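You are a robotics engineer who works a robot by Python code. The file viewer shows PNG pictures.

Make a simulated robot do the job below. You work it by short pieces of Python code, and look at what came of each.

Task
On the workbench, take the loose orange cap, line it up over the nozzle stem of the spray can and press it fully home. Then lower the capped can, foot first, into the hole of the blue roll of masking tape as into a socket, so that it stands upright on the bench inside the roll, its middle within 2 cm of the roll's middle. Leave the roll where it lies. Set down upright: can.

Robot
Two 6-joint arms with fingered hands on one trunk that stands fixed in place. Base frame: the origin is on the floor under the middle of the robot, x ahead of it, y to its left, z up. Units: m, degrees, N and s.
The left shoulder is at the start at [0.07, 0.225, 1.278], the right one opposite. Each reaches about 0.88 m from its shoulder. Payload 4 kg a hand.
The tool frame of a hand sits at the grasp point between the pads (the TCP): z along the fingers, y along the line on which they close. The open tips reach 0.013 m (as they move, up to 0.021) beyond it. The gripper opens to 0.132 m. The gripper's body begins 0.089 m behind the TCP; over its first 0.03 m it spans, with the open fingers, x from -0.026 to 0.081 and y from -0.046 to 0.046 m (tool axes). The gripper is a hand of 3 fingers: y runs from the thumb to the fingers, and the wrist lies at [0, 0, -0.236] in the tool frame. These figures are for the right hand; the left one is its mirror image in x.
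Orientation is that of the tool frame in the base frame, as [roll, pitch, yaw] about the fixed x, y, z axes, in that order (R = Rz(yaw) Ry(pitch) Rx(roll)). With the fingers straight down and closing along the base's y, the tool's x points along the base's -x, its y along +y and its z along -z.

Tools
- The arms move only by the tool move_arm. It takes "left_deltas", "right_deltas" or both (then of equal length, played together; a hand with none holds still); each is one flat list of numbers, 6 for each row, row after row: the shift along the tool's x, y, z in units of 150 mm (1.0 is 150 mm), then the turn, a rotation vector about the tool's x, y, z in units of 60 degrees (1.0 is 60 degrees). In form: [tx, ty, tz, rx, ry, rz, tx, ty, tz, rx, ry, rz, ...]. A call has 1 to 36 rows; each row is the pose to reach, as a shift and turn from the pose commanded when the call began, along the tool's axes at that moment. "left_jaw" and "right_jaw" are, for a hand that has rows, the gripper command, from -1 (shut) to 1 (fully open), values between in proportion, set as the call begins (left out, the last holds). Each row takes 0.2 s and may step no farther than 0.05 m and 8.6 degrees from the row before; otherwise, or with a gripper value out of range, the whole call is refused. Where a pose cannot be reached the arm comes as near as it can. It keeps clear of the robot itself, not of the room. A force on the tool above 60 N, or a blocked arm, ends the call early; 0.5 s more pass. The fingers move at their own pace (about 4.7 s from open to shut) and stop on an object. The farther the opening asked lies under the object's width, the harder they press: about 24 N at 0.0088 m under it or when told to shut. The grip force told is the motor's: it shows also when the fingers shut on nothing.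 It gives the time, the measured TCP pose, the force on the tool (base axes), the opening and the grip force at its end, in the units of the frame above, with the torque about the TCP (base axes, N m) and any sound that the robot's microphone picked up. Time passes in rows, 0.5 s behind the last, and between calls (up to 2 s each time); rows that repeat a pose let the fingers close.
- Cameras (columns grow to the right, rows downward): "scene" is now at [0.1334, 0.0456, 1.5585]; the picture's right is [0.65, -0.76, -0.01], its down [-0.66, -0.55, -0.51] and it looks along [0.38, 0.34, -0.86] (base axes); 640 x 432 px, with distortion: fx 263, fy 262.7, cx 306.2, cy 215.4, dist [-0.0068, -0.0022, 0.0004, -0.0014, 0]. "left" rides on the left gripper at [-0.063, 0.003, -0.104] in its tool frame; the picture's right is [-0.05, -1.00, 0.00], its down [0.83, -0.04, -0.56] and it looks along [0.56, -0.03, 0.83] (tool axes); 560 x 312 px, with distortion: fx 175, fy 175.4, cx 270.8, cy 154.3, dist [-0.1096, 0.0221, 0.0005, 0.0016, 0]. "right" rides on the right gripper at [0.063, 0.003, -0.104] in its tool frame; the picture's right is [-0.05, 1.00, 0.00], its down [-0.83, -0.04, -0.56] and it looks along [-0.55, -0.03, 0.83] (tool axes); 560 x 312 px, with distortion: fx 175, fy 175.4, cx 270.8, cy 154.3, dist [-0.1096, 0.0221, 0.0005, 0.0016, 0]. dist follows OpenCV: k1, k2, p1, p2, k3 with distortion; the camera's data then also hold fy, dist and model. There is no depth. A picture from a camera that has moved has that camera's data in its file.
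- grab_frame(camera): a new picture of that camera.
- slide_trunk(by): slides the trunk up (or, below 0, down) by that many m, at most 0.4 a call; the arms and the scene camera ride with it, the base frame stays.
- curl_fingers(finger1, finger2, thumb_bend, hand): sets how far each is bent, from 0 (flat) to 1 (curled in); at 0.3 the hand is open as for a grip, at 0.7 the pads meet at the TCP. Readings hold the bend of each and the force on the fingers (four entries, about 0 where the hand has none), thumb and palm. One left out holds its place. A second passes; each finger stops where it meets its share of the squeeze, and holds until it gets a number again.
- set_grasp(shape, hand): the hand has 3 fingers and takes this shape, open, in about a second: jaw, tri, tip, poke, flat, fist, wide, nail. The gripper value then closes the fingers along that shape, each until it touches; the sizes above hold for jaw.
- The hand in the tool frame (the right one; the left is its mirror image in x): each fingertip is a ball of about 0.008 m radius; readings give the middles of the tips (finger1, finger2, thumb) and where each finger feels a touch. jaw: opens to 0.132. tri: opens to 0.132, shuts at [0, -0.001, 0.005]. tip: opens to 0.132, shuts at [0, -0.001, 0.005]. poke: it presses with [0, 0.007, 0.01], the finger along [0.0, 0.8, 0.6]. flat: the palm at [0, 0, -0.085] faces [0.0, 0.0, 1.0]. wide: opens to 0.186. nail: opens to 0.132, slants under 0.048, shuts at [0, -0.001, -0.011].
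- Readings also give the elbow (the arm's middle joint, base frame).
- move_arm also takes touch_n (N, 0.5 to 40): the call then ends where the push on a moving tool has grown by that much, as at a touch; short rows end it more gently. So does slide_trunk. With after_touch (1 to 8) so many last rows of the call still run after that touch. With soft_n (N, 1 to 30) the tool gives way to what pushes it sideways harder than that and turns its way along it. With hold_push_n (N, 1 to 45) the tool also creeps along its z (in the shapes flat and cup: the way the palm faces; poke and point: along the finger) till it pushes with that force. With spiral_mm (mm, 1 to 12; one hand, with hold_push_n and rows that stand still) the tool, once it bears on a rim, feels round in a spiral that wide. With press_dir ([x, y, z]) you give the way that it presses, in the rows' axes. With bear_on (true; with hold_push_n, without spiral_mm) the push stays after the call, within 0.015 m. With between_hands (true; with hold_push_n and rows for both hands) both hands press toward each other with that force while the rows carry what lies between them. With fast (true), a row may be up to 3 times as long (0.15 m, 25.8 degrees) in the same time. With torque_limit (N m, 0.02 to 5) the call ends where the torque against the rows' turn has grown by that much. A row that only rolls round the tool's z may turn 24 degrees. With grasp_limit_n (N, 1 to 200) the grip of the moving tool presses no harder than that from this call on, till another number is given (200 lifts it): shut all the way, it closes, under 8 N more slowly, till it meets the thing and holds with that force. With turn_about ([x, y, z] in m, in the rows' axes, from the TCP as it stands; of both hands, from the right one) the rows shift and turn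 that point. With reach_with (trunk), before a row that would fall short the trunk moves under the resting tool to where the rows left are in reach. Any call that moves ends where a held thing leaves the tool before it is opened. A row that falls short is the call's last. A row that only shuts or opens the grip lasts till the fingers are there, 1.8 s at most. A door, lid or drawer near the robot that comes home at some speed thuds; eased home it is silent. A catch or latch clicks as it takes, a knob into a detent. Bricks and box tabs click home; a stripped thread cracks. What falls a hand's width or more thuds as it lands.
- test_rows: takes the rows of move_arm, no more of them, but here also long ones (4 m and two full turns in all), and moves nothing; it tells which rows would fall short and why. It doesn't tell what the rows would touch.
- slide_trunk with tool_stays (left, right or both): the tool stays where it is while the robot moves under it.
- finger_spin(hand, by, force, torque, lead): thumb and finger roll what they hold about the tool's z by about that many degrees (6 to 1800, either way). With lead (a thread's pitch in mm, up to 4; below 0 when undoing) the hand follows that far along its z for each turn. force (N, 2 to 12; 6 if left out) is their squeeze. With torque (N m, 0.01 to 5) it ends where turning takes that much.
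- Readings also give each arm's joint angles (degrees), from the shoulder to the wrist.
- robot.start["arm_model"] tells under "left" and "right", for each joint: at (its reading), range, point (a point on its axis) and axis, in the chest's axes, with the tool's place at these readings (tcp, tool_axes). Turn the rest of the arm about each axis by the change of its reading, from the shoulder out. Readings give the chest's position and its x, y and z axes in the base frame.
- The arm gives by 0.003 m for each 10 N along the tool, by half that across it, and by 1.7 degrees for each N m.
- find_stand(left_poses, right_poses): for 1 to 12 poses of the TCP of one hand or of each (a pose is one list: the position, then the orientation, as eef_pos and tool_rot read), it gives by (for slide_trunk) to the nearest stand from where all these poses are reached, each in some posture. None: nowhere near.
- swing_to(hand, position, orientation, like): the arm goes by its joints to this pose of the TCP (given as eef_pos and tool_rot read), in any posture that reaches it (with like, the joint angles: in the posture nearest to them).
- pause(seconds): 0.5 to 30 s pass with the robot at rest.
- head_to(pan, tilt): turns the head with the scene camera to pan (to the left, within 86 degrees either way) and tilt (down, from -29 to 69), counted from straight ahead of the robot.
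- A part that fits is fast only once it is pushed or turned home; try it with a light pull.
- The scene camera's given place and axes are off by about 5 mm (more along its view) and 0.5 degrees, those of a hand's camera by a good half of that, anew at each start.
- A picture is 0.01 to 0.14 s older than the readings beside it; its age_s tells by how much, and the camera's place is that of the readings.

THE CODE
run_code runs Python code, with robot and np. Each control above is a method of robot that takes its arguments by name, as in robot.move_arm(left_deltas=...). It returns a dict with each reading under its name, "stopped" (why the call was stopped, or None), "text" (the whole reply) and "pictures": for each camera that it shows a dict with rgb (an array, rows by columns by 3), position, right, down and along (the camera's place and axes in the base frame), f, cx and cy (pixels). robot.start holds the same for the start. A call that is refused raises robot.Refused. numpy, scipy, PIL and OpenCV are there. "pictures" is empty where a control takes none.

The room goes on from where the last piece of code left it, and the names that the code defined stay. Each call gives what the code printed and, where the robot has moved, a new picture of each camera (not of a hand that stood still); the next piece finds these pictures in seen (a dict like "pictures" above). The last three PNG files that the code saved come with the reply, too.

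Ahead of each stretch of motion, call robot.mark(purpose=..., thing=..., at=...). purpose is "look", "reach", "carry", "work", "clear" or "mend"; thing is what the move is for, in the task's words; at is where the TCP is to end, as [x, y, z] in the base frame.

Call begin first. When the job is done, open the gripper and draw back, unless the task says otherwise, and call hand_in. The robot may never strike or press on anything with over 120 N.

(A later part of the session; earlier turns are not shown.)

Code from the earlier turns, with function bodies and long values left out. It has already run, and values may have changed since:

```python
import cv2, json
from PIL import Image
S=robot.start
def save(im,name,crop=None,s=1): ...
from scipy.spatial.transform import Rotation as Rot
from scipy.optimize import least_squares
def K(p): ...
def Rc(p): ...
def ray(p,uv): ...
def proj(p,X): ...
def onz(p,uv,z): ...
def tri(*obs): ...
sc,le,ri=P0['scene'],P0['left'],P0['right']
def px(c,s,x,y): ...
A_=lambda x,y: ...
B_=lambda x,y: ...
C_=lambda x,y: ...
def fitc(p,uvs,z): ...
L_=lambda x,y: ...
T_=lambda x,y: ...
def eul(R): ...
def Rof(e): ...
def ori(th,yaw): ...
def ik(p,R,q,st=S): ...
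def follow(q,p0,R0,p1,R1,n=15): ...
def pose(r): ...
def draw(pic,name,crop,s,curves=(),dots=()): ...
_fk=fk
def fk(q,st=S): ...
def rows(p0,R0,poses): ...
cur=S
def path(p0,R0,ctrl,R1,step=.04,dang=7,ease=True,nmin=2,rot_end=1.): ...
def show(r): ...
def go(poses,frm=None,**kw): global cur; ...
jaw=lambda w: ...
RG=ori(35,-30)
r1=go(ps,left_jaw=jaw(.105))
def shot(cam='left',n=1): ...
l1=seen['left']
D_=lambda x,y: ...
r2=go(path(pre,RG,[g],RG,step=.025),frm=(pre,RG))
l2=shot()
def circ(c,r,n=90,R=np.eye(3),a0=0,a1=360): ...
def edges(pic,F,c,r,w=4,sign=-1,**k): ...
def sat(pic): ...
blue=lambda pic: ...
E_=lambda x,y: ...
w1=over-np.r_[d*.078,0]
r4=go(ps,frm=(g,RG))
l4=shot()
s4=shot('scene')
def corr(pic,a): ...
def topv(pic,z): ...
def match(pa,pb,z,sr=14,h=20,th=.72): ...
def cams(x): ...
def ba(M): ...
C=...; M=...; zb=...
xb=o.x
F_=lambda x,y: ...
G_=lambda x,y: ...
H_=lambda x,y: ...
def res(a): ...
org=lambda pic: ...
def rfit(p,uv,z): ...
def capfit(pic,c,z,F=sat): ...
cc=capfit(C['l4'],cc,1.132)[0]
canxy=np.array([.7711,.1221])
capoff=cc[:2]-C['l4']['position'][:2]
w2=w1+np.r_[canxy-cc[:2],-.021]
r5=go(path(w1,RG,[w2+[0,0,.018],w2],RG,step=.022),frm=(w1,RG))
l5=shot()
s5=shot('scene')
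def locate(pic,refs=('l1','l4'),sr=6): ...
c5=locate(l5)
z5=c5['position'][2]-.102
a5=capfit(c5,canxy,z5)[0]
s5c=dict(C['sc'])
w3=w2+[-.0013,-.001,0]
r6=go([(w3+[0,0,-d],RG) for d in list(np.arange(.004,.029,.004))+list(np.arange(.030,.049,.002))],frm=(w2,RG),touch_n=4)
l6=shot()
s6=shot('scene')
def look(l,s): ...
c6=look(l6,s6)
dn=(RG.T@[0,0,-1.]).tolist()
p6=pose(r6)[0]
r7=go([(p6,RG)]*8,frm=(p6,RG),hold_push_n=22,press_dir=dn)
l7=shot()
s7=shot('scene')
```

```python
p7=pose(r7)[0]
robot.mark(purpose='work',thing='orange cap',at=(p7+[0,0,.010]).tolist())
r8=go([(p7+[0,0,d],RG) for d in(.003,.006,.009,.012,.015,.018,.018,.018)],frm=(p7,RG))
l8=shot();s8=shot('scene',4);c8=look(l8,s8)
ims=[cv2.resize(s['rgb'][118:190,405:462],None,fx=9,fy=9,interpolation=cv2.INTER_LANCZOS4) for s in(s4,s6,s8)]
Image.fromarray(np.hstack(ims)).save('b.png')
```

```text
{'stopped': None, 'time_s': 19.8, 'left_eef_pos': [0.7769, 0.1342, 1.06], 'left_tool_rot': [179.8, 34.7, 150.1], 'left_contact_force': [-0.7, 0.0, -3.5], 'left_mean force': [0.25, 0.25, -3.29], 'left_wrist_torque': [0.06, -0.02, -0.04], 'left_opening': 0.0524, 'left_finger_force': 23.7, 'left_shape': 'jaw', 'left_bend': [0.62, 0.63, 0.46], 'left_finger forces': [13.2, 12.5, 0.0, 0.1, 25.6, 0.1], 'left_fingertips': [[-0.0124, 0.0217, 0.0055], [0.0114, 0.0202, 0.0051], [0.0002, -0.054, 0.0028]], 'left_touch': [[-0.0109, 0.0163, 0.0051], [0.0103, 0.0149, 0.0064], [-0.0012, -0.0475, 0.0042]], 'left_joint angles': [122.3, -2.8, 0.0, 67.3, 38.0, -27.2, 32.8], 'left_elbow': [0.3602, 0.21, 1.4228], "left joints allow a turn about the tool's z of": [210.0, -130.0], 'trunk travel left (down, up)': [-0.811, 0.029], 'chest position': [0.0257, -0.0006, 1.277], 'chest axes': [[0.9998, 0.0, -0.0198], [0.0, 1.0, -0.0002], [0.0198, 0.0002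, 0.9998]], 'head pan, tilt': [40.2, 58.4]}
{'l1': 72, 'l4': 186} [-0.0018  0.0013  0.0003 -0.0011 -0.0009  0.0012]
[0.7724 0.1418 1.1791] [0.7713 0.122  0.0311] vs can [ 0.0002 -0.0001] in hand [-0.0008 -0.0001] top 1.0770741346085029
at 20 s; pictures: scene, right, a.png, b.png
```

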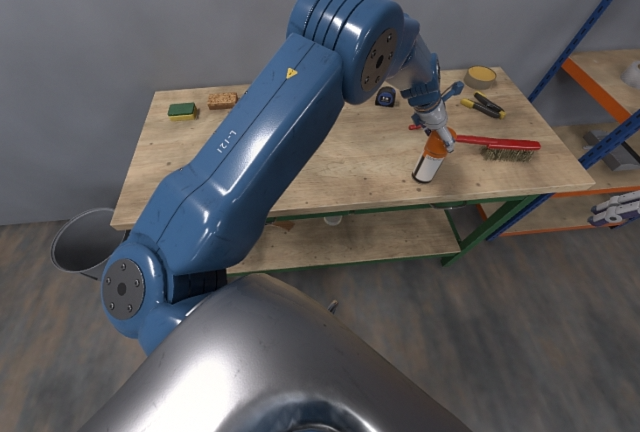

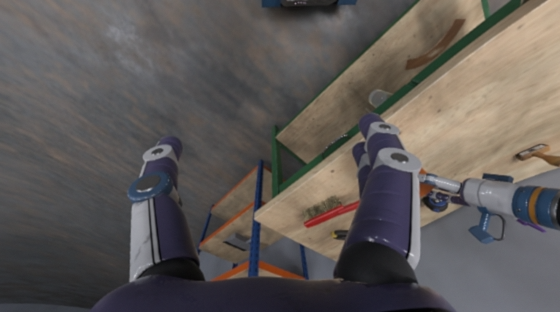

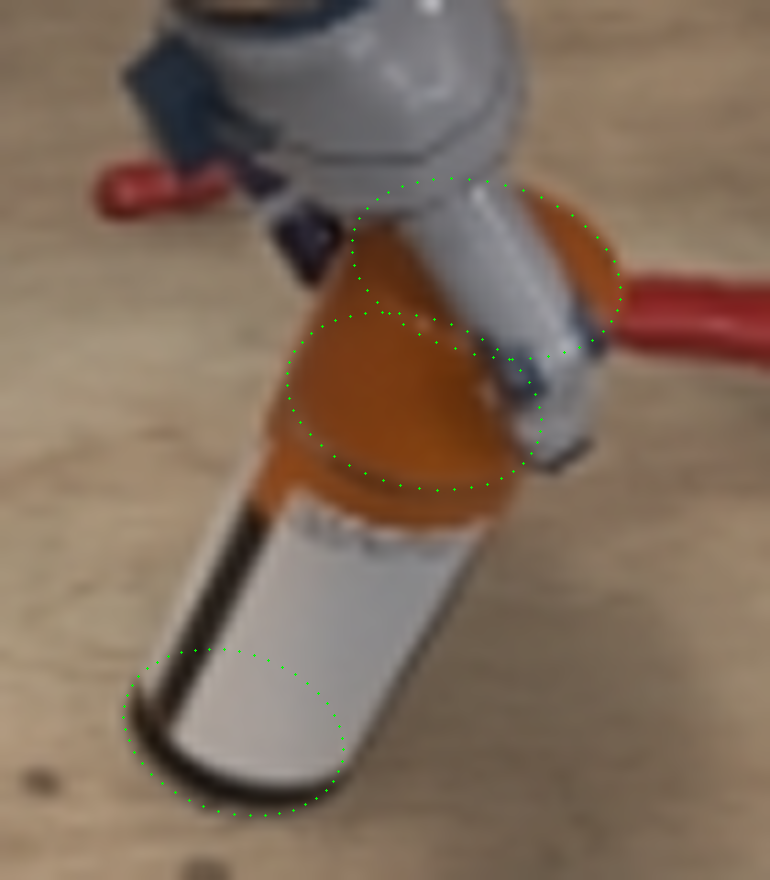

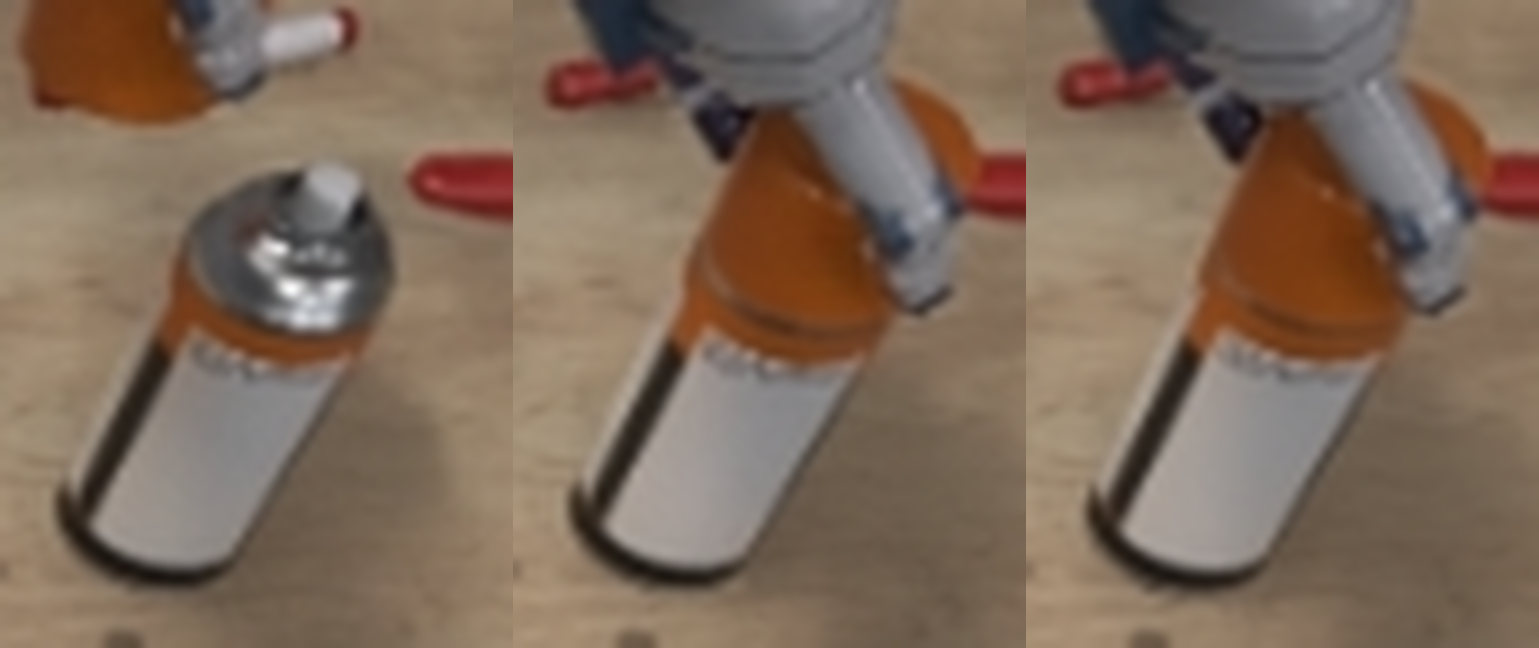

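```python
tl=[L_(*q) for q in[(565,320),(580,277),(620,260),(680,280),(735,340),(753,400),(735,447),(685,464),(620,435),(578,375)]]
ts=[T_(*q) for q in[(510,265),(540,205),(590,175),(650,167),(710,185),(731,230),(700,285),(640,320),(580,327),(528,305)]]
for h in(.02,.024,.028): print(h,fitc(C['le'],tl,zb+h),fitc(C['sc'],ts,zb+h))
def fkx(q,x,st=S):
    a,b=_fk(np.array(q)+np.r_[x[6:8],0,x[8:12]]*57.3,st);return a+x[:3]+b@x[3:6],b
def f(x):
    o=[x*.03]
    for r in (S,r1,r2,r4,r5,r6):
        a,b=fkx(r['left_joint angles'],x,r);p,R=pose(r);o+=[a-p,.3*Rot.from_matrix(b@R.T).as_rotvec()]
    return np.concatenate(o)
o=least_squares(f,np.zeros(12));xa=o.x;print(xa,abs(o.fun[12:]).max())
fk=lambda q,st=S:fkx(q,xa,st)
roll=np.array([.450,.700])
for yr in(-33,-36,-39,-42,-45):
    R=ori(35,yr);t=roll-(R@[0,-.015,.005])[:2]
    for z in(1.105,1.058):
        q,e=ik(np.r_[t,z],R,[140,70,0,40,-20,-75,0]);print(yr,z,q.round(),round(e,4),robot.test_rows(left_deltas=rows(*pose(cur),[(np.r_[t,z],R)]))['text'][:150].split('\n')[0])
```

```text
0.02 (array([0.4521, 0.7105, 0.039 ]), np.float64(0.0010647607057566455)) (array([0.4538, 0.7121, 0.038 ]), np.float64(0.0014756266800523346))
0.024 (array([0.4529, 0.7073, 0.0385]), np.float64(0.0010524916366777756)) (array([0.4518, 0.7079, 0.0377]), np.float64(0.0014664252060384853))
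0.028 (array([0.4537, 0.704 , 0.0381]), np.float64(0.0010402225677755145)) (array([0.4498, 0.7038, 0.0375]), np.float64(0.0014572237319653777))
[ 0.0262  0.002  -0.0019  0.0005 -0.0006 -0.0003 -0.0182 -0.0032  0.0025  0.0019  0.0024  0.0008] 0.0009544636691219965
-33 1.105 [167.  82.   0.  45. -40. -79.   8.] 0.0 every row is in reach
-33 1.058 [156.  82.   0.  45. -31. -74.   3.] 0.0 every row is in reach
-36 1.105 [154.  77.   0.  41. -26. -80.   0.] 0.0 every row is in reach
-36 1.058 [144.  77.   0.  41. -17. -75.  -5.] 0.0 every row is in reach
-39 1.105 [144.  73.   0.  36. -15. -83.  -6.] 0.0 every row is in reach
-39 1.058 [133.  73.   0.  36.  -6. -79. -11.] 0.0 every row is in reach
-42 1.105 [133.  70.   0.  29.  -5. -87. -12.] 0.0 left hand would fall short: row 1 (row 1: the arm is stretched; short by 0.011 m and 0.0 degrees; no clear posture reaches the last pose from here; it
-42 1.058 [123.  70.   0.  29.   3. -84. -17.] 0.0 left hand would fall short: row 1 (row 1: the arm is stretched; short by 0.011 m and 0.0 degrees; no clear posture reaches the last pose from here; it
-45 1.105 [120.  67.   0.  20.   7. -93. -17.] 0.0 left hand would fall short: row 1 (row 1: the arm is stretched; short by 0.021 m and 0.0 degrees; no clear posture reaches the last pose from here; wi
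-45 1.058 [110.  67.   0.  20.  16. -90. -21.] 0.0 left hand would fall short: row 1 (row 1: the arm is stretched; short by 0.022 m and 0.0 degrees; no clear posture reaches the last pose from here; wi
at 20 s; pictures: scene
```

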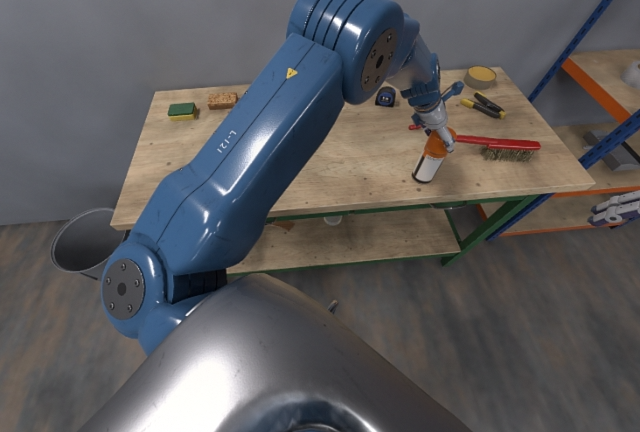

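```python
roll=np.array([.4525,.7078])
offt=RG.T@np.r_[np.array([.7713,.1221])-np.array([.7771,.1351]),0];print(offt)
for yr in(-32,-33,-34,-35,-36,-37):
    R=ori(35,yr);t=roll-(R@offt)[:2];out=[]
    for d in((0,0),(.005,.005),(-.005,.005),(-.005,-.005)):
        tx=robot.test_rows(left_deltas=rows(*pose(cur),[(np.r_[t+d,1.102],R),(np.r_[t+d,1.055],R)]))['text']
        out.append('ok' if tx.startswith('every') else tx[28:110])
    print(yr,ik(np.r_[t,1.102],R,[140,70,0,40,-20,-75,0])[0].round(),out)
RR_=ori(35,-35);p8=np.array([.7771,.1351,1.0595]);t1=np.r_[roll-(RR_@offt)[:2],1.102]
def carry(N=27):
    out=[];s=np.linspace(0,1,N+1)[1:]
    v=np.clip(np.minimum((s-.04)/.22,(1.02-s)/.42),0,1);u=np.cumsum(v)/v.sum()
    for si,ui in zip(s,u):
        h=min(1,si/.26);h=h*h*(3-2*h)
        xy=p8[:2]+(t1-p8)[:2]*ui+np.array([.88,.48])*.035*4*ui*(1-ui)
        out.append((np.r_[xy,p8[2]+(t1[2]-p8[2])*h],ori(35,-30-5*ui)))
    return out
ps=carry();q=np.array(cur['left_joint angles'])
for p,R in ps:
    q,e=ik(p,R,q);print(p,q.round(),round(e,4))
print(robot.test_rows(left_deltas=rows(p8,RG,ps))['text'])
```

```text
[-0.0012 -0.0142  0.0008]
-32 [158.  79.   0.  42. -30. -78.   5.] ['ok', 'ok', 'ok', 'ok']
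-33 [154.  77.   0.  41. -26. -78.   2.] ['ok', 'ok', 'ok', 'ok']
-34 [151.  76.   0.  39. -22. -79.   0.] ['ok', 'row 1, 2 (row 1: the arm is stretched; short by 0.003 m and 0.0 degrees; no clear ', 'ok', 'ok']
-35 [147.  75.   0.  37. -19. -80.  -2.] ['ok', 'row 1, 2 (row 1: the arm is stretched; short by 0.006 m and 0.0 degrees; no clear ', 'ok', 'ok']
-36 [144.  74.   0.  35. -15. -81.  -4.] ['ok', 'row 1, 2 (row 1: the arm is stretched; short by 0.011 m and 0.0 degrees; no clear ', 'row 1, 2 (row 1: the arm is stretched; short by 0.003 m and 0.0 degrees; no clear ', 'ok']
-37 [140.  72.   0.  34. -12. -82.  -6.] ['row 1, 2 (row 1: the arm is stretched; short by 0.003 m and 0.0 degrees; no clear ', 'row 1, 2 (row 1: the arm is stretched; short by 0.014 m and 0.0 degrees; no clear ', 'row 1, 2 (row 1: the arm is stretched; short by 0.007 m and 0.0 degrees; no clear ', 'ok']
[0.7771 0.1351 1.0618] [122.  -3.   0.  67.  39. -27.  32.] 0.0
[0.7754 0.1408 1.0679] [123.  -2.   0.  68.  38. -28.  32.] 0.0
[0.7718 0.1525 1.0762] [125.  -1.   0.  69.  38. -28.  31.] 0.0
[0.7662 0.1704 1.0852] [127.   2.   0.  71.  37. -29.  30.] 0.0
[0.7583 0.1942 1.0935] [129.   5.   0.  74.  35. -29.  28.] 0.0
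[0.7479 0.2238 1.0996] [131.   9.   0.  76.  33. -30.  26.] 0.0
[0.7348 0.259  1.102 ] [133.  14.   0.  78.  29. -30.  24.] 0.0
[0.7208 0.2939 1.102 ] [135.  20.   0.  80.  25. -30.  22.] 0.0
[0.7061 0.3284 1.102 ] [136.  26.   0.  81.  19. -31.  22.] 0.0
[0.6905 0.3625 1.102 ] [138.  31.   0.  81.  13. -32.  22.] 0.0
[0.6742 0.3961 1.102 ] [140.  37.   0.  81.   6. -34.  23.] 0.0
[0.6572 0.4293 1.102 ] [143.  43.   0.  81.  -1. -37.  24.] 0.0
[0.6393 0.4621 1.102 ] [145.  49.   0.  79.  -8. -40.  24.] 0.0
[0.6207 0.4945 1.102 ] [148.  55.   0.  78. -14. -44.  24.] 0.0
[0.6013 0.5265 1.102 ] [151.  60.   0.  75. -20. -48.  24.] 0.0
[0.5811 0.558  1.102 ] [154.  65.   0.  72. -25. -53.  23.] 0.0
[0.5617 0.587  1.102 ] [157.  70.   0.  69. -29. -57.  22.] 0.0
[0.5435 0.6128 1.102 ] [159.  73.   0.  65. -32. -62.  19.] 0.0
[0.5267 0.6357 1.102 ] [161.  75.   0.  61. -34. -66.  17.] 0.0
[0.5116 0.6558 1.102 ] [161.  77.   0.  57. -34. -69.  14.] 0.0
[0.4982 0.673  1.102 ] [160.  77.   0.  53. -32. -72.  11.] 0.0
[0.4866 0.6874 1.102 ] [158.  77.   0.  49. -30. -74.   7.] 0.0
[0.477  0.6992 1.102 ] [155.  76.   0.  45. -27. -76.   4.] 0.0
[0.4694 0.7084 1.102 ] [152.  76.   0.  42. -24. -78.   2.] 0.0
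[0.4639 0.7149 1.102 ] [150.  75.   0.  40. -21. -79.  -0.] 0.0
[0.4606 0.7189 1.102 ] [148.  75.   0.  38. -19. -80.  -2.] 0.0
[0.4594 0.7202 1.102 ] [147.  75.   0.  37. -19. -80.  -2.] 0.0
every row is in reach
left fingertips at the last pose, as now bent (base frame): [[0.481, 0.73, 1.106], [0.465, 0.74, 1.092], [0.429, 0.675, 1.1]]
at 20 s; pictures: scene
```

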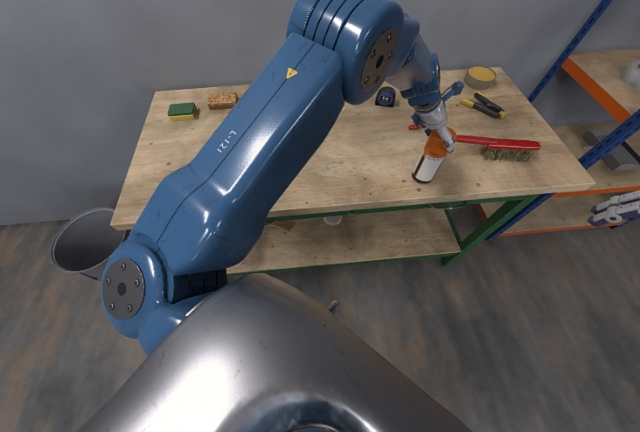

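```python
RR_=ori(35,-32);t1=np.r_[roll-(RR_@offt)[:2],1.102]
ps=carry();ps=[(p,ori(35,-30-2*(p[1]-p8[1])/(t1[1]-p8[1]))) for p,R in ps]
tx=robot.test_rows(left_deltas=rows(p8,RG,ps))['text'];print(tx);assert tx.startswith('every')
robot.mark(purpose='carry',thing='capped can',at=t1.tolist())
r9=go(ps,frm=(p8,RG))
l9=shot();s9=shot('scene',3)
save(l9['rgb'],'a.png',None,2.5);save(s9['rgb'],'b.png',(170,70,270,180),9)
```

```text
every row is in reach
left fingertips at the last pose, as now bent (base frame): [[0.48, 0.731, 1.106], [0.463, 0.741, 1.092], [0.431, 0.673, 1.1]]
{'stopped': None, 'time_s': 25.7, 'left_eef_pos': [0.4589, 0.7225, 1.1025], 'left_tool_rot': [-178.9, 35.0, 148.3], 'left_contact_force': [-0.8, 0.3, -2.8], 'left_wrist_torque': [0.04, -0.01, -0.04], 'left_opening': 0.0523, 'left_finger_force': 24.5, 'left_shape': 'jaw', 'left_bend': [0.62, 0.63, 0.46], 'left_finger forces': [13.2, 12.4, 0.1, 0.0, 25.2, 0.1], 'left_fingertips': [[-0.0124, 0.0217, 0.0055], [0.0114, 0.0202, 0.0051], [0.0002, -0.054, 0.0028]], 'left_touch': [[-0.0109, 0.0168, 0.0048], [0.01, 0.0148, 0.0057], [-0.0013, -0.0475, 0.0048]], 'left_joint angles': [147.4, 74.6, 0.0, 37.3, -18.9, -79.4, 0.5], 'left_elbow': [0.1441, 0.5342, 1.3335], "left joints allow a turn about the tool's z of": [170.0, -170.0], 'trunk travel left (down, up)': [-0.811, 0.029], 'chest position': [0.0254, -0.0002, 1.277], 'chest axes': [[0.9998, 0.0, -0.0195], [0.0, 1.0, -0.0005], [0.0195, 0.0005, 0.9998]], 'head pan, tilt': [40.2, 58.4]}
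at 26 s; pictures: scene, left, a.png, b.png
```

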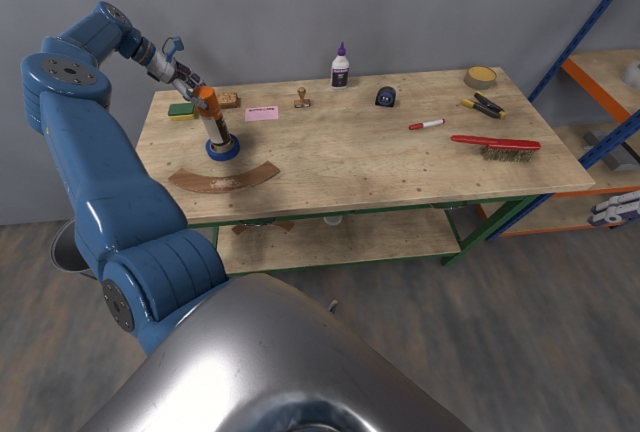

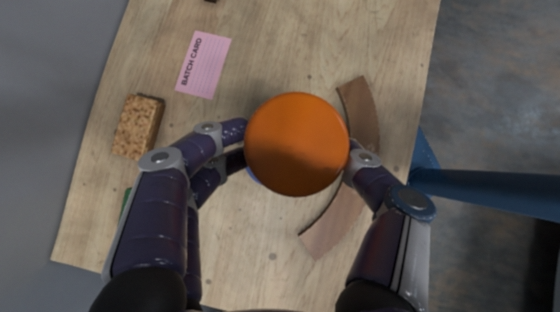

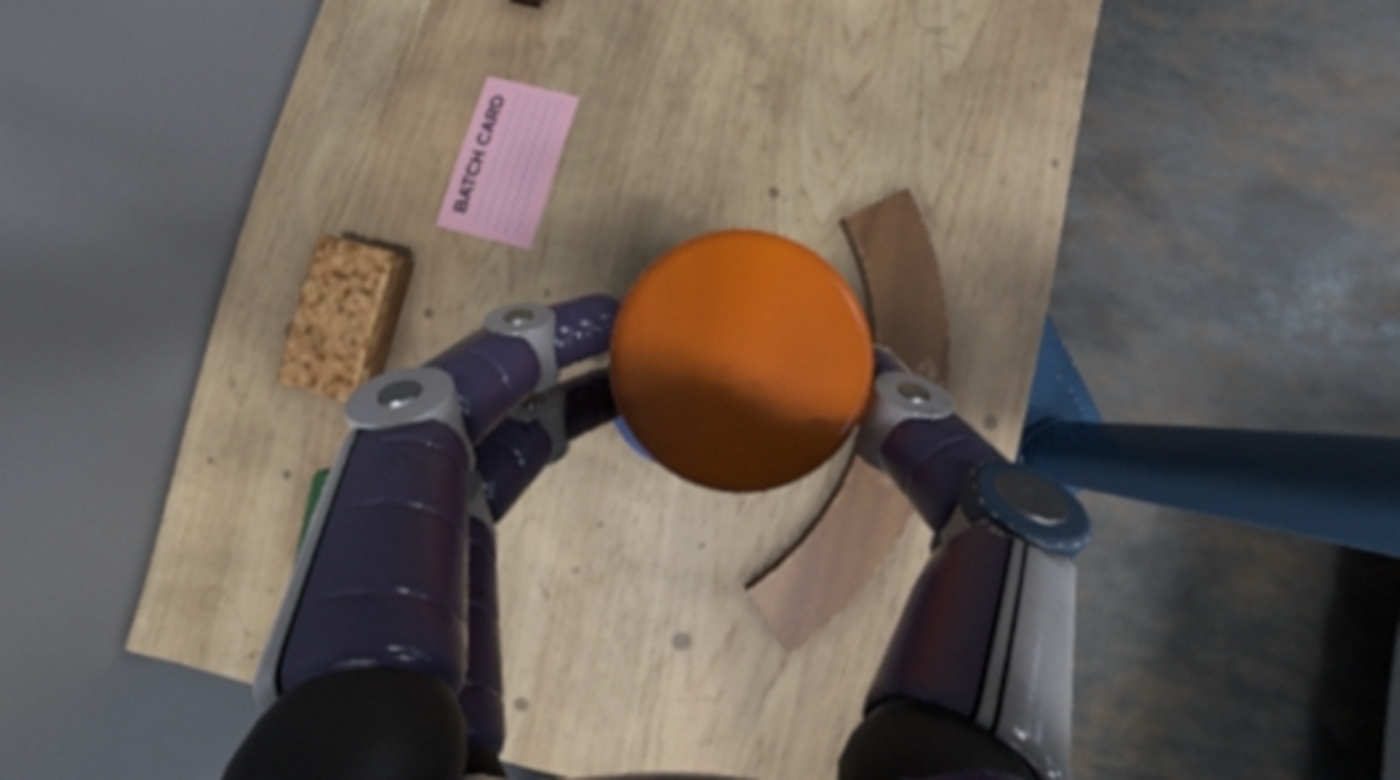

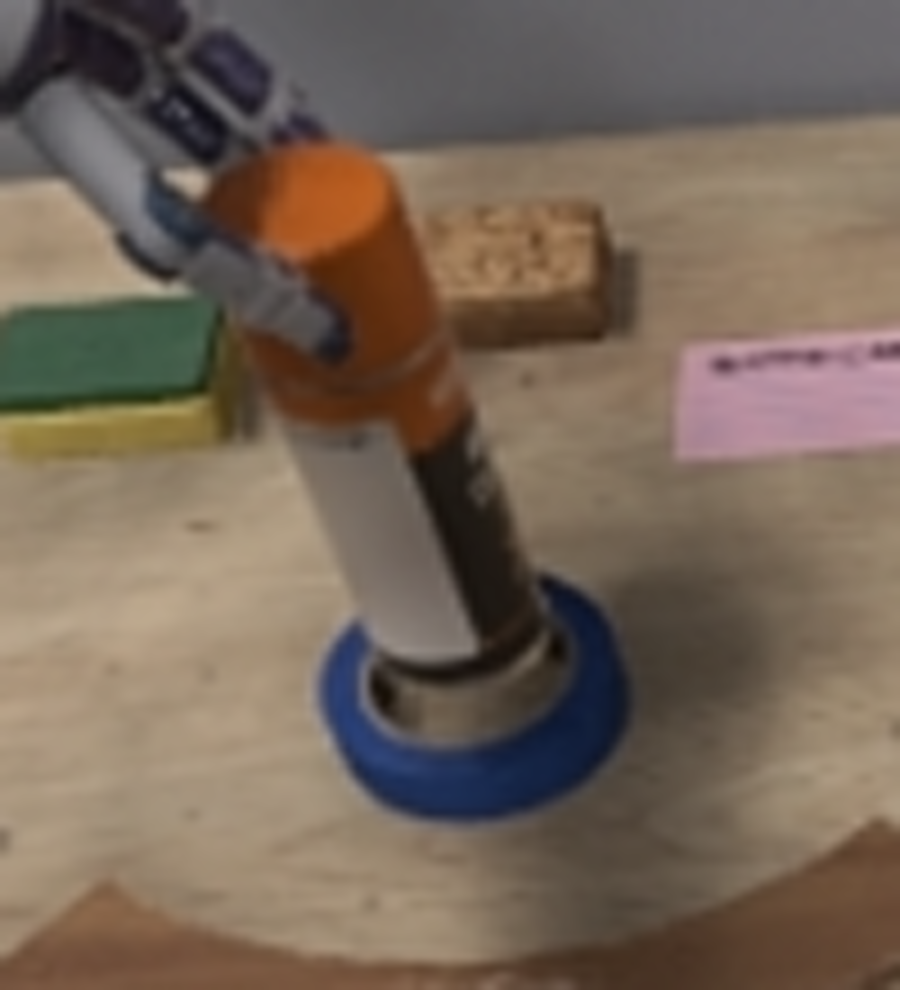

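```python
V={'le':le,'l1':l1,'l2':l2,'l4':l4,'l9':l9,'sc':sc};C['l9']=corr(l9,xb[1:7])
for a in('le','l1','l4','sc'): M[(a,'l9')]=match(C[a],C['l9'],zb,sr=7)
o=ba(M);C2=cams(o.x);zb2=o.x[0];print({k:len(v) for k,v in M.items()},zb2);print(o.x[1:].reshape(-1,6))
for h in(.022,.024): print(h,fitc(C2['le'],tl,zb2+h),fitc(C2['sc'],ts,zb2+h))
c9=C2['l9'];z9=c9['position'][2]-.102
a9=capfit(c9,c9['position'][:2]+capoff,z9)[0];print('cap top',a9,z9)
dR=Rc(c9)@Rc(c6).T;ax=dR@[0,0,1];foot=np.r_[a9[:2],z9]-.172*ax;print('axis',ax,'foot',foot,'axis from lifted',Rc(c9)@Rc(c8).T@[0,0,1])
sh=cv2.phaseCorrelate(sc['rgb'][162:200,180:290].mean(-1),s9['rgb'][162:200,180:290].mean(-1));print(sh)
q=dict(C2['sc']);q['rgb']=s9['rgb']
draw(q,'a.png',(185,78,250,168),11,[circ([*a9[:2],z9],.031,60,dR),circ(foot,.031,60,dR),circ([*roll,zb2+.024],.038,60)])
draw(c9,'b.png',(220,80,360,210),7,[circ(foot,.031,60,dR),circ([*roll,zb2+.024],.038,60),circ([*roll,zb2+.024],.0567,90)])
```

```text
{('l1', 'l2'): 72, ('l1', 'l4'): 99, ('l2', 'l4'): 11, ('le', 'l1'): 7, ('le', 'l4'): 5, ('sc', 'l1'): 176, ('sc', 'l4'): 217, ('sc', 'le'): 94, ('sc', 'l2'): 58, ('le', 'l9'): 58, ('l1', 'l9'): 41, ('l4', 'l9'): 22, ('sc', 'l9'): 146} 0.9025864122946328
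[[-0.0006 -0.0004  0.0021  0.001  -0.0029 -0.0039]
 [-0.0015 -0.0023 -0.0078  0.0029 -0.0062  0.0097]
 [-0.0009  0.0002 -0.0007 -0.     -0.0005  0.0013]
 [ 0.0004 -0.0007  0.      0.0016  0.0004  0.    ]
 [ 0.0002  0.0003  0.0002 -0.0004  0.0003 -0.0006]
 [-0.0003  0.0003 -0.0005 -0.0004 -0.0003 -0.0003]
 [ 0.0005 -0.0001  0.0012 -0.0007 -0.0001 -0.0007]]
0.022 (array([0.4519, 0.7114, 0.0389]), np.float64(0.0010670354767826074)) (array([0.4524, 0.7124, 0.038 ]), np.float64(0.001472960255184598))
0.024 (array([0.4523, 0.7098, 0.0387]), np.float64(0.0010608781609180717)) (array([0.4514, 0.7103, 0.0379]), np.float64(0.0014683701738422358))
cap top [0.4546 0.709  0.0313] 1.1194118463659999
axis [0.0105 0.0169 0.9998] foot [0.4528 0.7061 0.9474] axis from lifted [0.0056 0.0189 0.9998]
((-0.043359680665247424, 0.06933477896039975), 0.8962101923375984)
at 26 s; pictures: a.png, b.png
```

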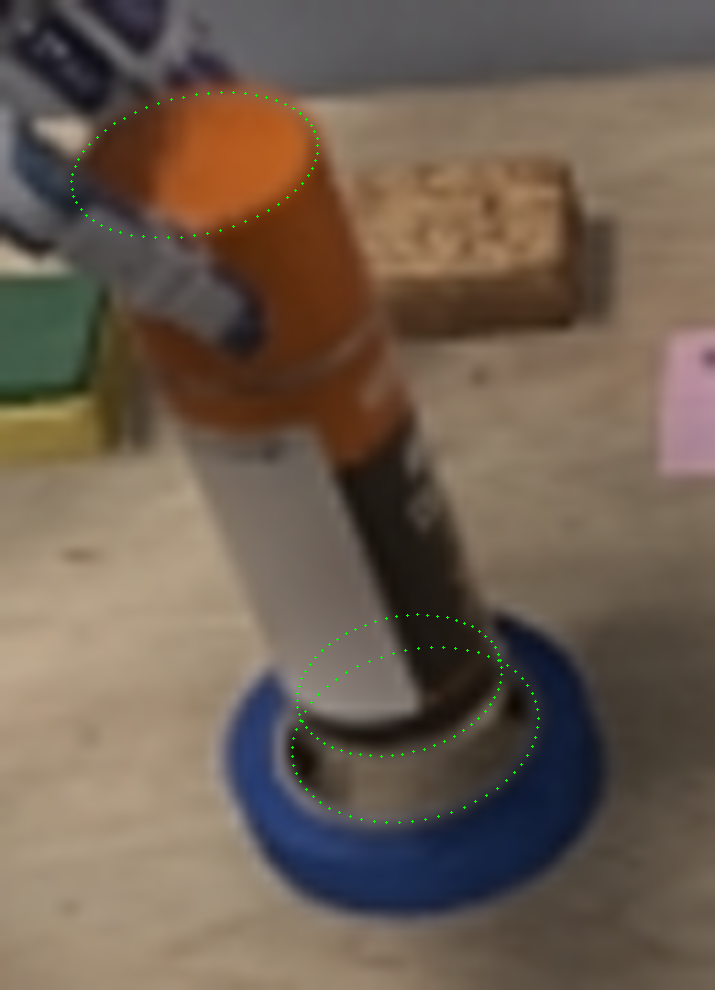

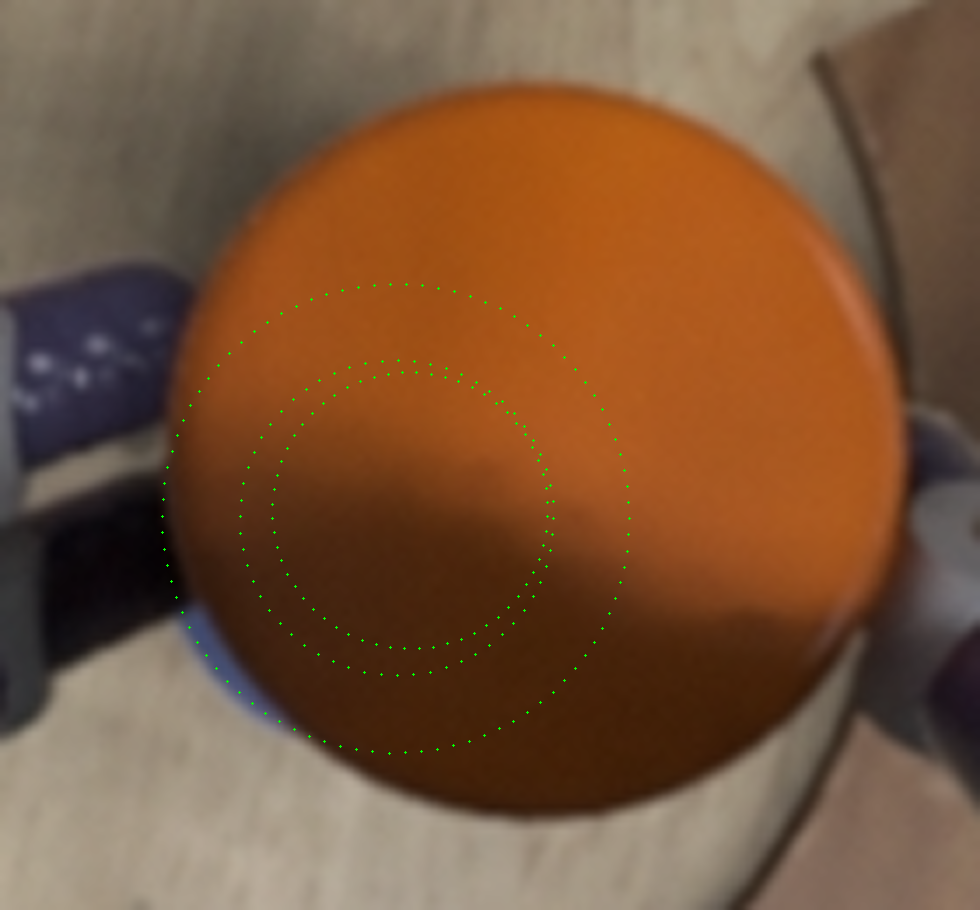

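```python
Rf=Rot.from_rotvec(np.cross([.008,.018,1],[0,0,1])).as_matrix()@RR_
t2=t1+[-.0025,.001,0]
ps=[(t1+[-.0012,.0005,-.004],Rot.from_rotvec(.5*np.cross([.008,.018,1],[0,0,1])).as_matrix()@RR_)]+[(t2+[0,0,-d],Rf) for d in list(np.arange(.008,.041,.004))+[.042,.044,.046,.048,.050,.052]]
tx=robot.test_rows(left_deltas=rows(t1,RR_,ps))['text'];assert tx.startswith('every'),tx
robot.mark(purpose='carry',thing='capped can',at=(t2+[0,0,-.045]).tolist())
r10=go(ps,frm=(t1,RR_),touch_n=3)
l10=shot();s10=shot('scene',3);save(s10['rgb'],'a.png',(185,78,250,168),11)
```

```text
{'stopped': "stopped in row 14 (left hand): the force on the tool changed by as much as was asked; the commanded pose now lies on the row's line, as far along as the tool got", 'time_s': 29.0, 'left_eef_pos': [0.4562, 0.7235, 1.0582], 'left_tool_rot': [-180.0, 35.2, 147.4], 'left_contact_force': [-0.5, -0.8, -1.2], 'left_wrist_torque': [0.01, 0.0, 0.03], 'left_opening': 0.0523, 'left_finger_force': 23.7, 'left_shape': 'jaw', 'left_bend': [0.62, 0.63, 0.46], 'left_finger forces': [12.9, 12.2, 0.0, 0.0, 25.4, 0.0], 'left_fingertips': [[-0.0124, 0.0217, 0.0055], [0.0114, 0.0202, 0.0051], [0.0002, -0.054, 0.0028]], 'left_touch': [[-0.0105, 0.016, 0.0049], [0.0103, 0.0148, 0.0067], [-0.001, -0.0479, 0.0041]], 'left_joint angles': [142.0, 76.4, 0.0, 39.2, -14.8, -74.4, -3.8], 'left_elbow': [0.1419, 0.541, 1.3177], "left joints allow a turn about the tool's z of": [160.0, -170.0], 'trunk travel left (down, up)': [-0.811, 0.029], 'chest position': [0.0228, 0.0001, 1.2771], 'chest axes': [[0.9998, 0.0, -0.019], [0.0, 1.0, -0.0002], [0.019, 0.0002, 0.9998]], 'head pan, tilt': [40.2, 58.4], 'stopped in row 14 (left hand)': "the force on the tool changed by as much as was asked; the commanded pose now lies on the row's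 line, as far along as the tool got"}
at 29 s; pictures: scene, left, a.png
```

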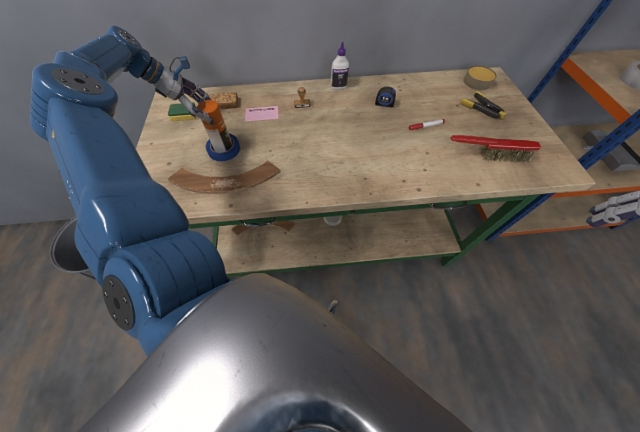

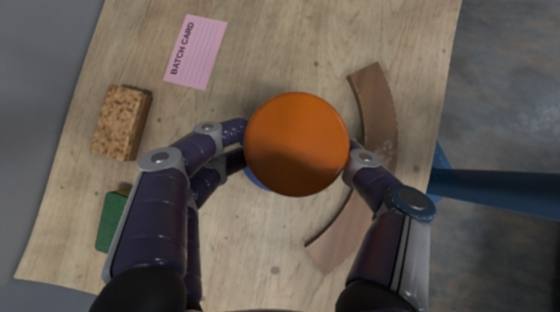

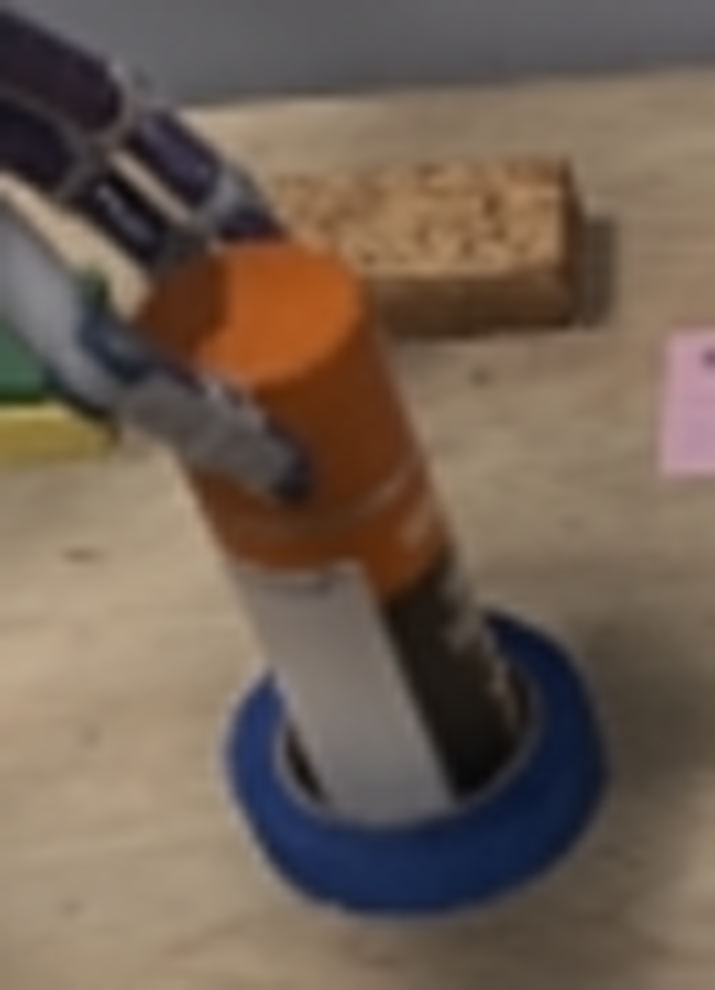

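```python
p10=pose(r10)[0]
robot.mark(purpose='clear',thing='capped can',at=p10.tolist())
cur=r11=robot.curl_fingers(finger1=.3,finger2=.3,thumb_bend=.3,hand='left');show(cur)
for tgt,th,y in(([-.05,0,.09],30,-32),([-.06,-.01,.10],25,-32),([-.04,0,.09],30,-34),([-.06,0,.10],25,-36)):
    R=ori(th,y);ps=path(p10,RR_,[p10+[-.012,.003,.05],p10+tgt],R,step=.03)
    print(tgt,ik(p10+tgt,R,cur['left_joint angles'])[0].round(),robot.test_rows(left_deltas=rows(p10,RR_,ps))['text'])
```

```text
{'stopped': None, 'time_s': 30.4, 'left_eef_pos': [0.4571, 0.722, 1.059], 'left_tool_rot': [179.7, 35.0, 147.1], 'left_contact_force': [0.4, -0.6, 0.4], 'left_mean force': [-0.32, -0.08, -0.32], 'left_wrist_torque': [-0.01, -0.02, -0.02], 'left_opening': 0.1297, 'left_finger_force': 0.0, 'left_shape': 'fingers', 'left_bend': [0.34, 0.35, 0.33], 'left_finger forces': [0.1, 0.0, 0.0, 0.0, 0.0, 0.1], 'left_fingertips': [[-0.0122, 0.0674, 0.0058], [0.0119, 0.066, 0.0067], [-0.0005, -0.0784, 0.0022]], 'left_joint angles': [142.8, 76.6, 0.0, 39.6, -15.9, -74.0, -3.6], 'left_elbow': [0.1394, 0.5411, 1.3213], 'trunk travel left (down, up)': [-0.811, 0.029], 'chest position': [0.0229, 0.0, 1.2772], 'chest axes': [[0.9998, 0.0, -0.0191], [0.0, 1.0, -0.0001], [0.0191, 0.0001, 0.9998]], 'head pan, tilt': [40.2, 58.4]}
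[-0.05, 0, 0.09] [201.  90.   0.  45. -75. -98.  17.] left hand would fall short: row 5, 6 (row 5: joint 1 at its end (1 is at the shoulder); short by 0.019 m and 1.0 degrees; the last pose is in reach with the trunk moved by -0.1 m; with reach_with the robot looks for a place from which the rows are in reach)
left fingertips at the last pose, as now bent (base frame): [[0.452, 0.769, 1.15], [0.434, 0.779, 1.138], [0.364, 0.653, 1.145]]
[-0.06, -0.01, 0.1] [ 205.   90.    0.   49.  -81. -103.   21.] left hand would fall short: row 4, 5, 6 (row 4: joint 1 at its end (1 is at the shoulder); short by 0.02 m and 2.0 degrees; the last pose is in reach with the trunk moved by -0.15 m; with reach_with the robot looks for a place from which the rows are in reach)
left fingertips at the last pose, as now bent (base frame): [[0.441, 0.759, 1.159], [0.423, 0.77, 1.148], [0.354, 0.643, 1.154]]
[-0.04, 0, 0.09] [200.  90.   0.  46. -74. -97.  16.] left hand would fall short: row 6 (row 6: joint 1 at its end (1 is at the shoulder); short by 0.006 m and 0.0 degrees; the last pose is in reach with the trunk moved by -0.05 m; with reach_with the robot looks for a place from which the rows are in reach)
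left fingertips at the last pose, as now bent (base frame): [[0.463, 0.767, 1.151], [0.446, 0.778, 1.138], [0.372, 0.654, 1.145]]
[-0.06, 0, 0.1] [ 205.   90.    0.   47.  -81. -103.   15.] left hand would fall short: row 5, 6 (row 5: joint 1 at its end (1 is at the shoulder); short by 0.018 m and 2.0 degrees; the last pose is in reach with the trunk moved by -0.1 m; with reach_with the robot looks for a place from which the rows are in reach)
left fingertips at the last pose, as now bent (base frame): [[0.445, 0.766, 1.159], [0.427, 0.777, 1.148], [0.349, 0.656, 1.155]]
at 30 s; pictures: scene, left
```

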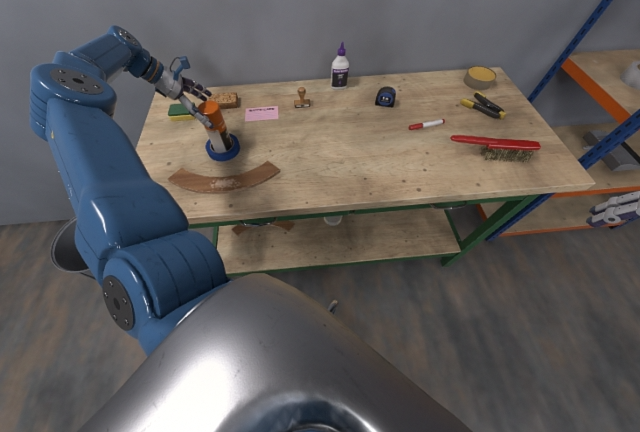

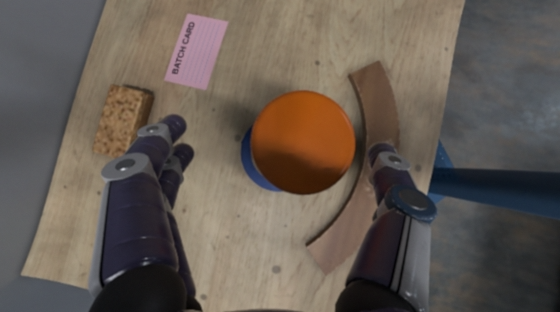

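```python
end=np.array([.51,.60,1.175]);Re=ori(25,-28)
ps=path(p10,RR_,[p10+[0,0,.07],p10+[.005,-.01,.11],end],Re,step=.03)
for p,R in ps:print(p)
tx=robot.test_rows(left_deltas=rows(p10,RR_,ps))['text'];print(tx);assert tx.startswith('every')
robot.mark(purpose='clear',thing='capped can',at=end.tolist())
r12=go(ps,frm=(p10,RR_),left_jaw=1)
l12=shot('left',3);s12=shot('scene',3)
save(l12['rgb'],'a.png',None,2.5);save(s12['rgb'],'b.png',(185,88,250,168),11)
Image.fromarray(cv2.resize(np.vstack([sc['rgb'][30:230,120:600],s12['rgb'][30:230,120:600]]),None,fx=2.5,fy=2.5,interpolation=cv2.INTER_CUBIC)).save('c.png')
```

```text
[0.4562 0.7234 1.0685]
[0.4567 0.7224 1.0892]
[0.4593 0.7167 1.118 ]
[0.4657 0.7022 1.1427]
[0.4756 0.6796 1.1587]
[0.4868 0.6538 1.1676]
[0.4984 0.6271 1.1725]
[0.5065 0.6081 1.1744]
[0.51  0.6   1.175]
left hand would fall short: row 7 (row 7: joint 1 at its end (1 is at the shoulder); short by 0.02 m and 1.0 degrees; the last pose is in reach with the trunk moved by -0.05 m; with reach_with the robot looks for a place from which the rows are in reach)
left fingertips at the last pose, as now bent (base frame): [[0.551, 0.648, 1.175], [0.532, 0.658, 1.164], [0.472, 0.526, 1.17]]
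Traceback (most recent call last):
  File "code27", line 5, in <module>
    tx=robot.test_rows(left_deltas=rows(p10,RR_,ps))['text'];print(tx);assert tx.startswith('every')
                                                                              ~~~~~~~~~~~~~^^^^^^^^^
AssertionError
at 30 s; pictures: scene
```

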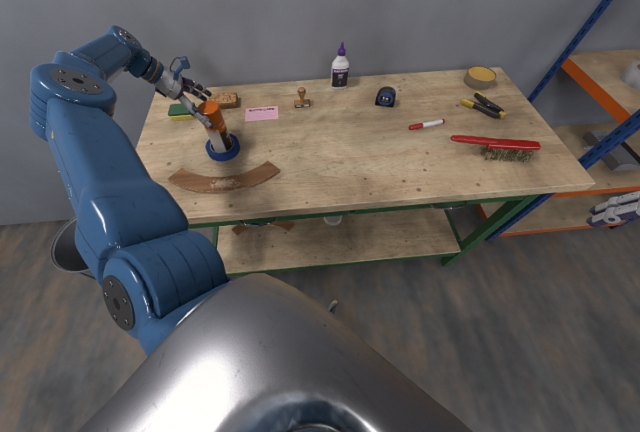

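```python
for end,mid,th,y in(([.475,.69,1.18],[.46,.72,1.13],35,-34),([.50,.665,1.175],[.46,.72,1.15],35,-34),([.54,.62,1.17],[.46,.72,1.16],35,-34),([.52,.64,1.175],[.46,.72,1.16],35,-38)):
    Re=ori(th,y);ps=path(p10,RR_,[p10+[0,0,.06],mid,end],Re,step=.03)
    print(end,ik(np.array(end),Re,cur['left_joint angles'])[0].round(),robot.test_rows(left_deltas=rows(p10,RR_,ps))['text'])
```

```text
[0.475, 0.69, 1.18] [170.  75.   0.  47. -37. -83.  14.] every row is in reach
left fingertips at the last pose, as now bent (base frame): [[0.522, 0.733, 1.184], [0.505, 0.744, 1.169], [0.431, 0.62, 1.177]]
[0.5, 0.665, 1.175] [169.  74.   0.  53. -36. -78.  17.] every row is in reach
left fingertips at the last pose, as now bent (base frame): [[0.547, 0.709, 1.178], [0.53, 0.719, 1.164], [0.456, 0.595, 1.172]]
[0.54, 0.62, 1.17] [164.  69.   0.  61. -31. -70.  22.] every row is in reach
left fingertips at the last pose, as now bent (base frame): [[0.587, 0.664, 1.173], [0.57, 0.674, 1.158], [0.496, 0.55, 1.166]]
[0.52, 0.64, 1.175] [162.  69.   0.  54. -28. -76.  13.] every row is in reach
left fingertips at the last pose, as now bent (base frame): [[0.57, 0.68, 1.178], [0.554, 0.691, 1.164], [0.471, 0.573, 1.171]]
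at 30 s; pictures: scene
```

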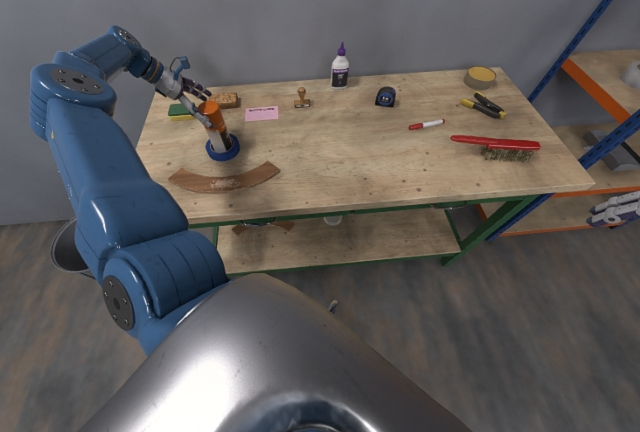

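```python
end=np.array([.50,.665,1.178]);Re=ori(35,-36)
ps=path(p10,RR_,[p10+[0,0,.06],[.46,.72,1.15],end],Re,step=.03)
tx=robot.test_rows(left_deltas=rows(p10,RR_,ps))['text'];print(tx);assert tx.startswith('every')
robot.mark(purpose='clear',thing='capped can',at=end.tolist())
r12=go(ps,frm=(p10,RR_),left_jaw=1)
l12=shot('left',3);s12=shot('scene',3)
save(l12['rgb'],'a.png',None,2.5)
q=dict(C2['sc']);q['rgb']=s12['rgb'];rc=[.452,.710]
draw(q,'b.png',(185,88,250,168),11,[circ([*rc,zb2+.024],.038,40),circ([*rc,zb2+.173],.031,40)])
Image.fromarray(cv2.resize(np.vstack([sc['rgb'][30:230,120:600],s12['rgb'][30:230,120:600]]),None,fx=2.5,fy=2.5,interpolation=cv2.INTER_CUBIC)).save('c.png')
```

```text
every row is in reach
left fingertips at the last pose, as now bent (base frame): [[0.548, 0.707, 1.181], [0.532, 0.717, 1.167], [0.453, 0.597, 1.174]]
{'stopped': None, 'time_s': 33.1, 'left_eef_pos': [0.498, 0.661, 1.1778], 'left_tool_rot': [179.4, 34.5, 143.2], 'left_contact_force': [0.3, 0.2, 0.3], 'left_wrist_torque': [0.02, -0.01, 0.0], 'left_opening': 0.1315, 'left_finger_force': 0.0, 'left_shape': 'jaw', 'left_bend': [0.3, 0.3, 0.27], 'left_finger forces': [0.0, 0.0, 0.0, 0.0, 0.0, 0.0], 'left_fingertips': [[-0.0114, 0.0746, 0.005], [0.0126, 0.074, 0.0048], [0.0008, -0.0763, 0.0041]], 'left_joint angles': [167.4, 72.3, 0.0, 52.5, -34.6, -79.1, 14.6], 'left_elbow': [0.1224, 0.5317, 1.3659], "left joints allow a turn about the tool's z of": [180.0, -160.0], 'trunk travel left (down, up)': [-0.811, 0.029], 'chest position': [0.0229, 0.0, 1.2772], 'chest axes': [[0.9998, 0.0, -0.0191], [0.0, 1.0, -0.0001], [0.0191, 0.0001, 0.9998]], 'head pan, tilt': [40.2, 58.4]}
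at 33 s; pictures: scene, left, a.png, b.png, c.png
```

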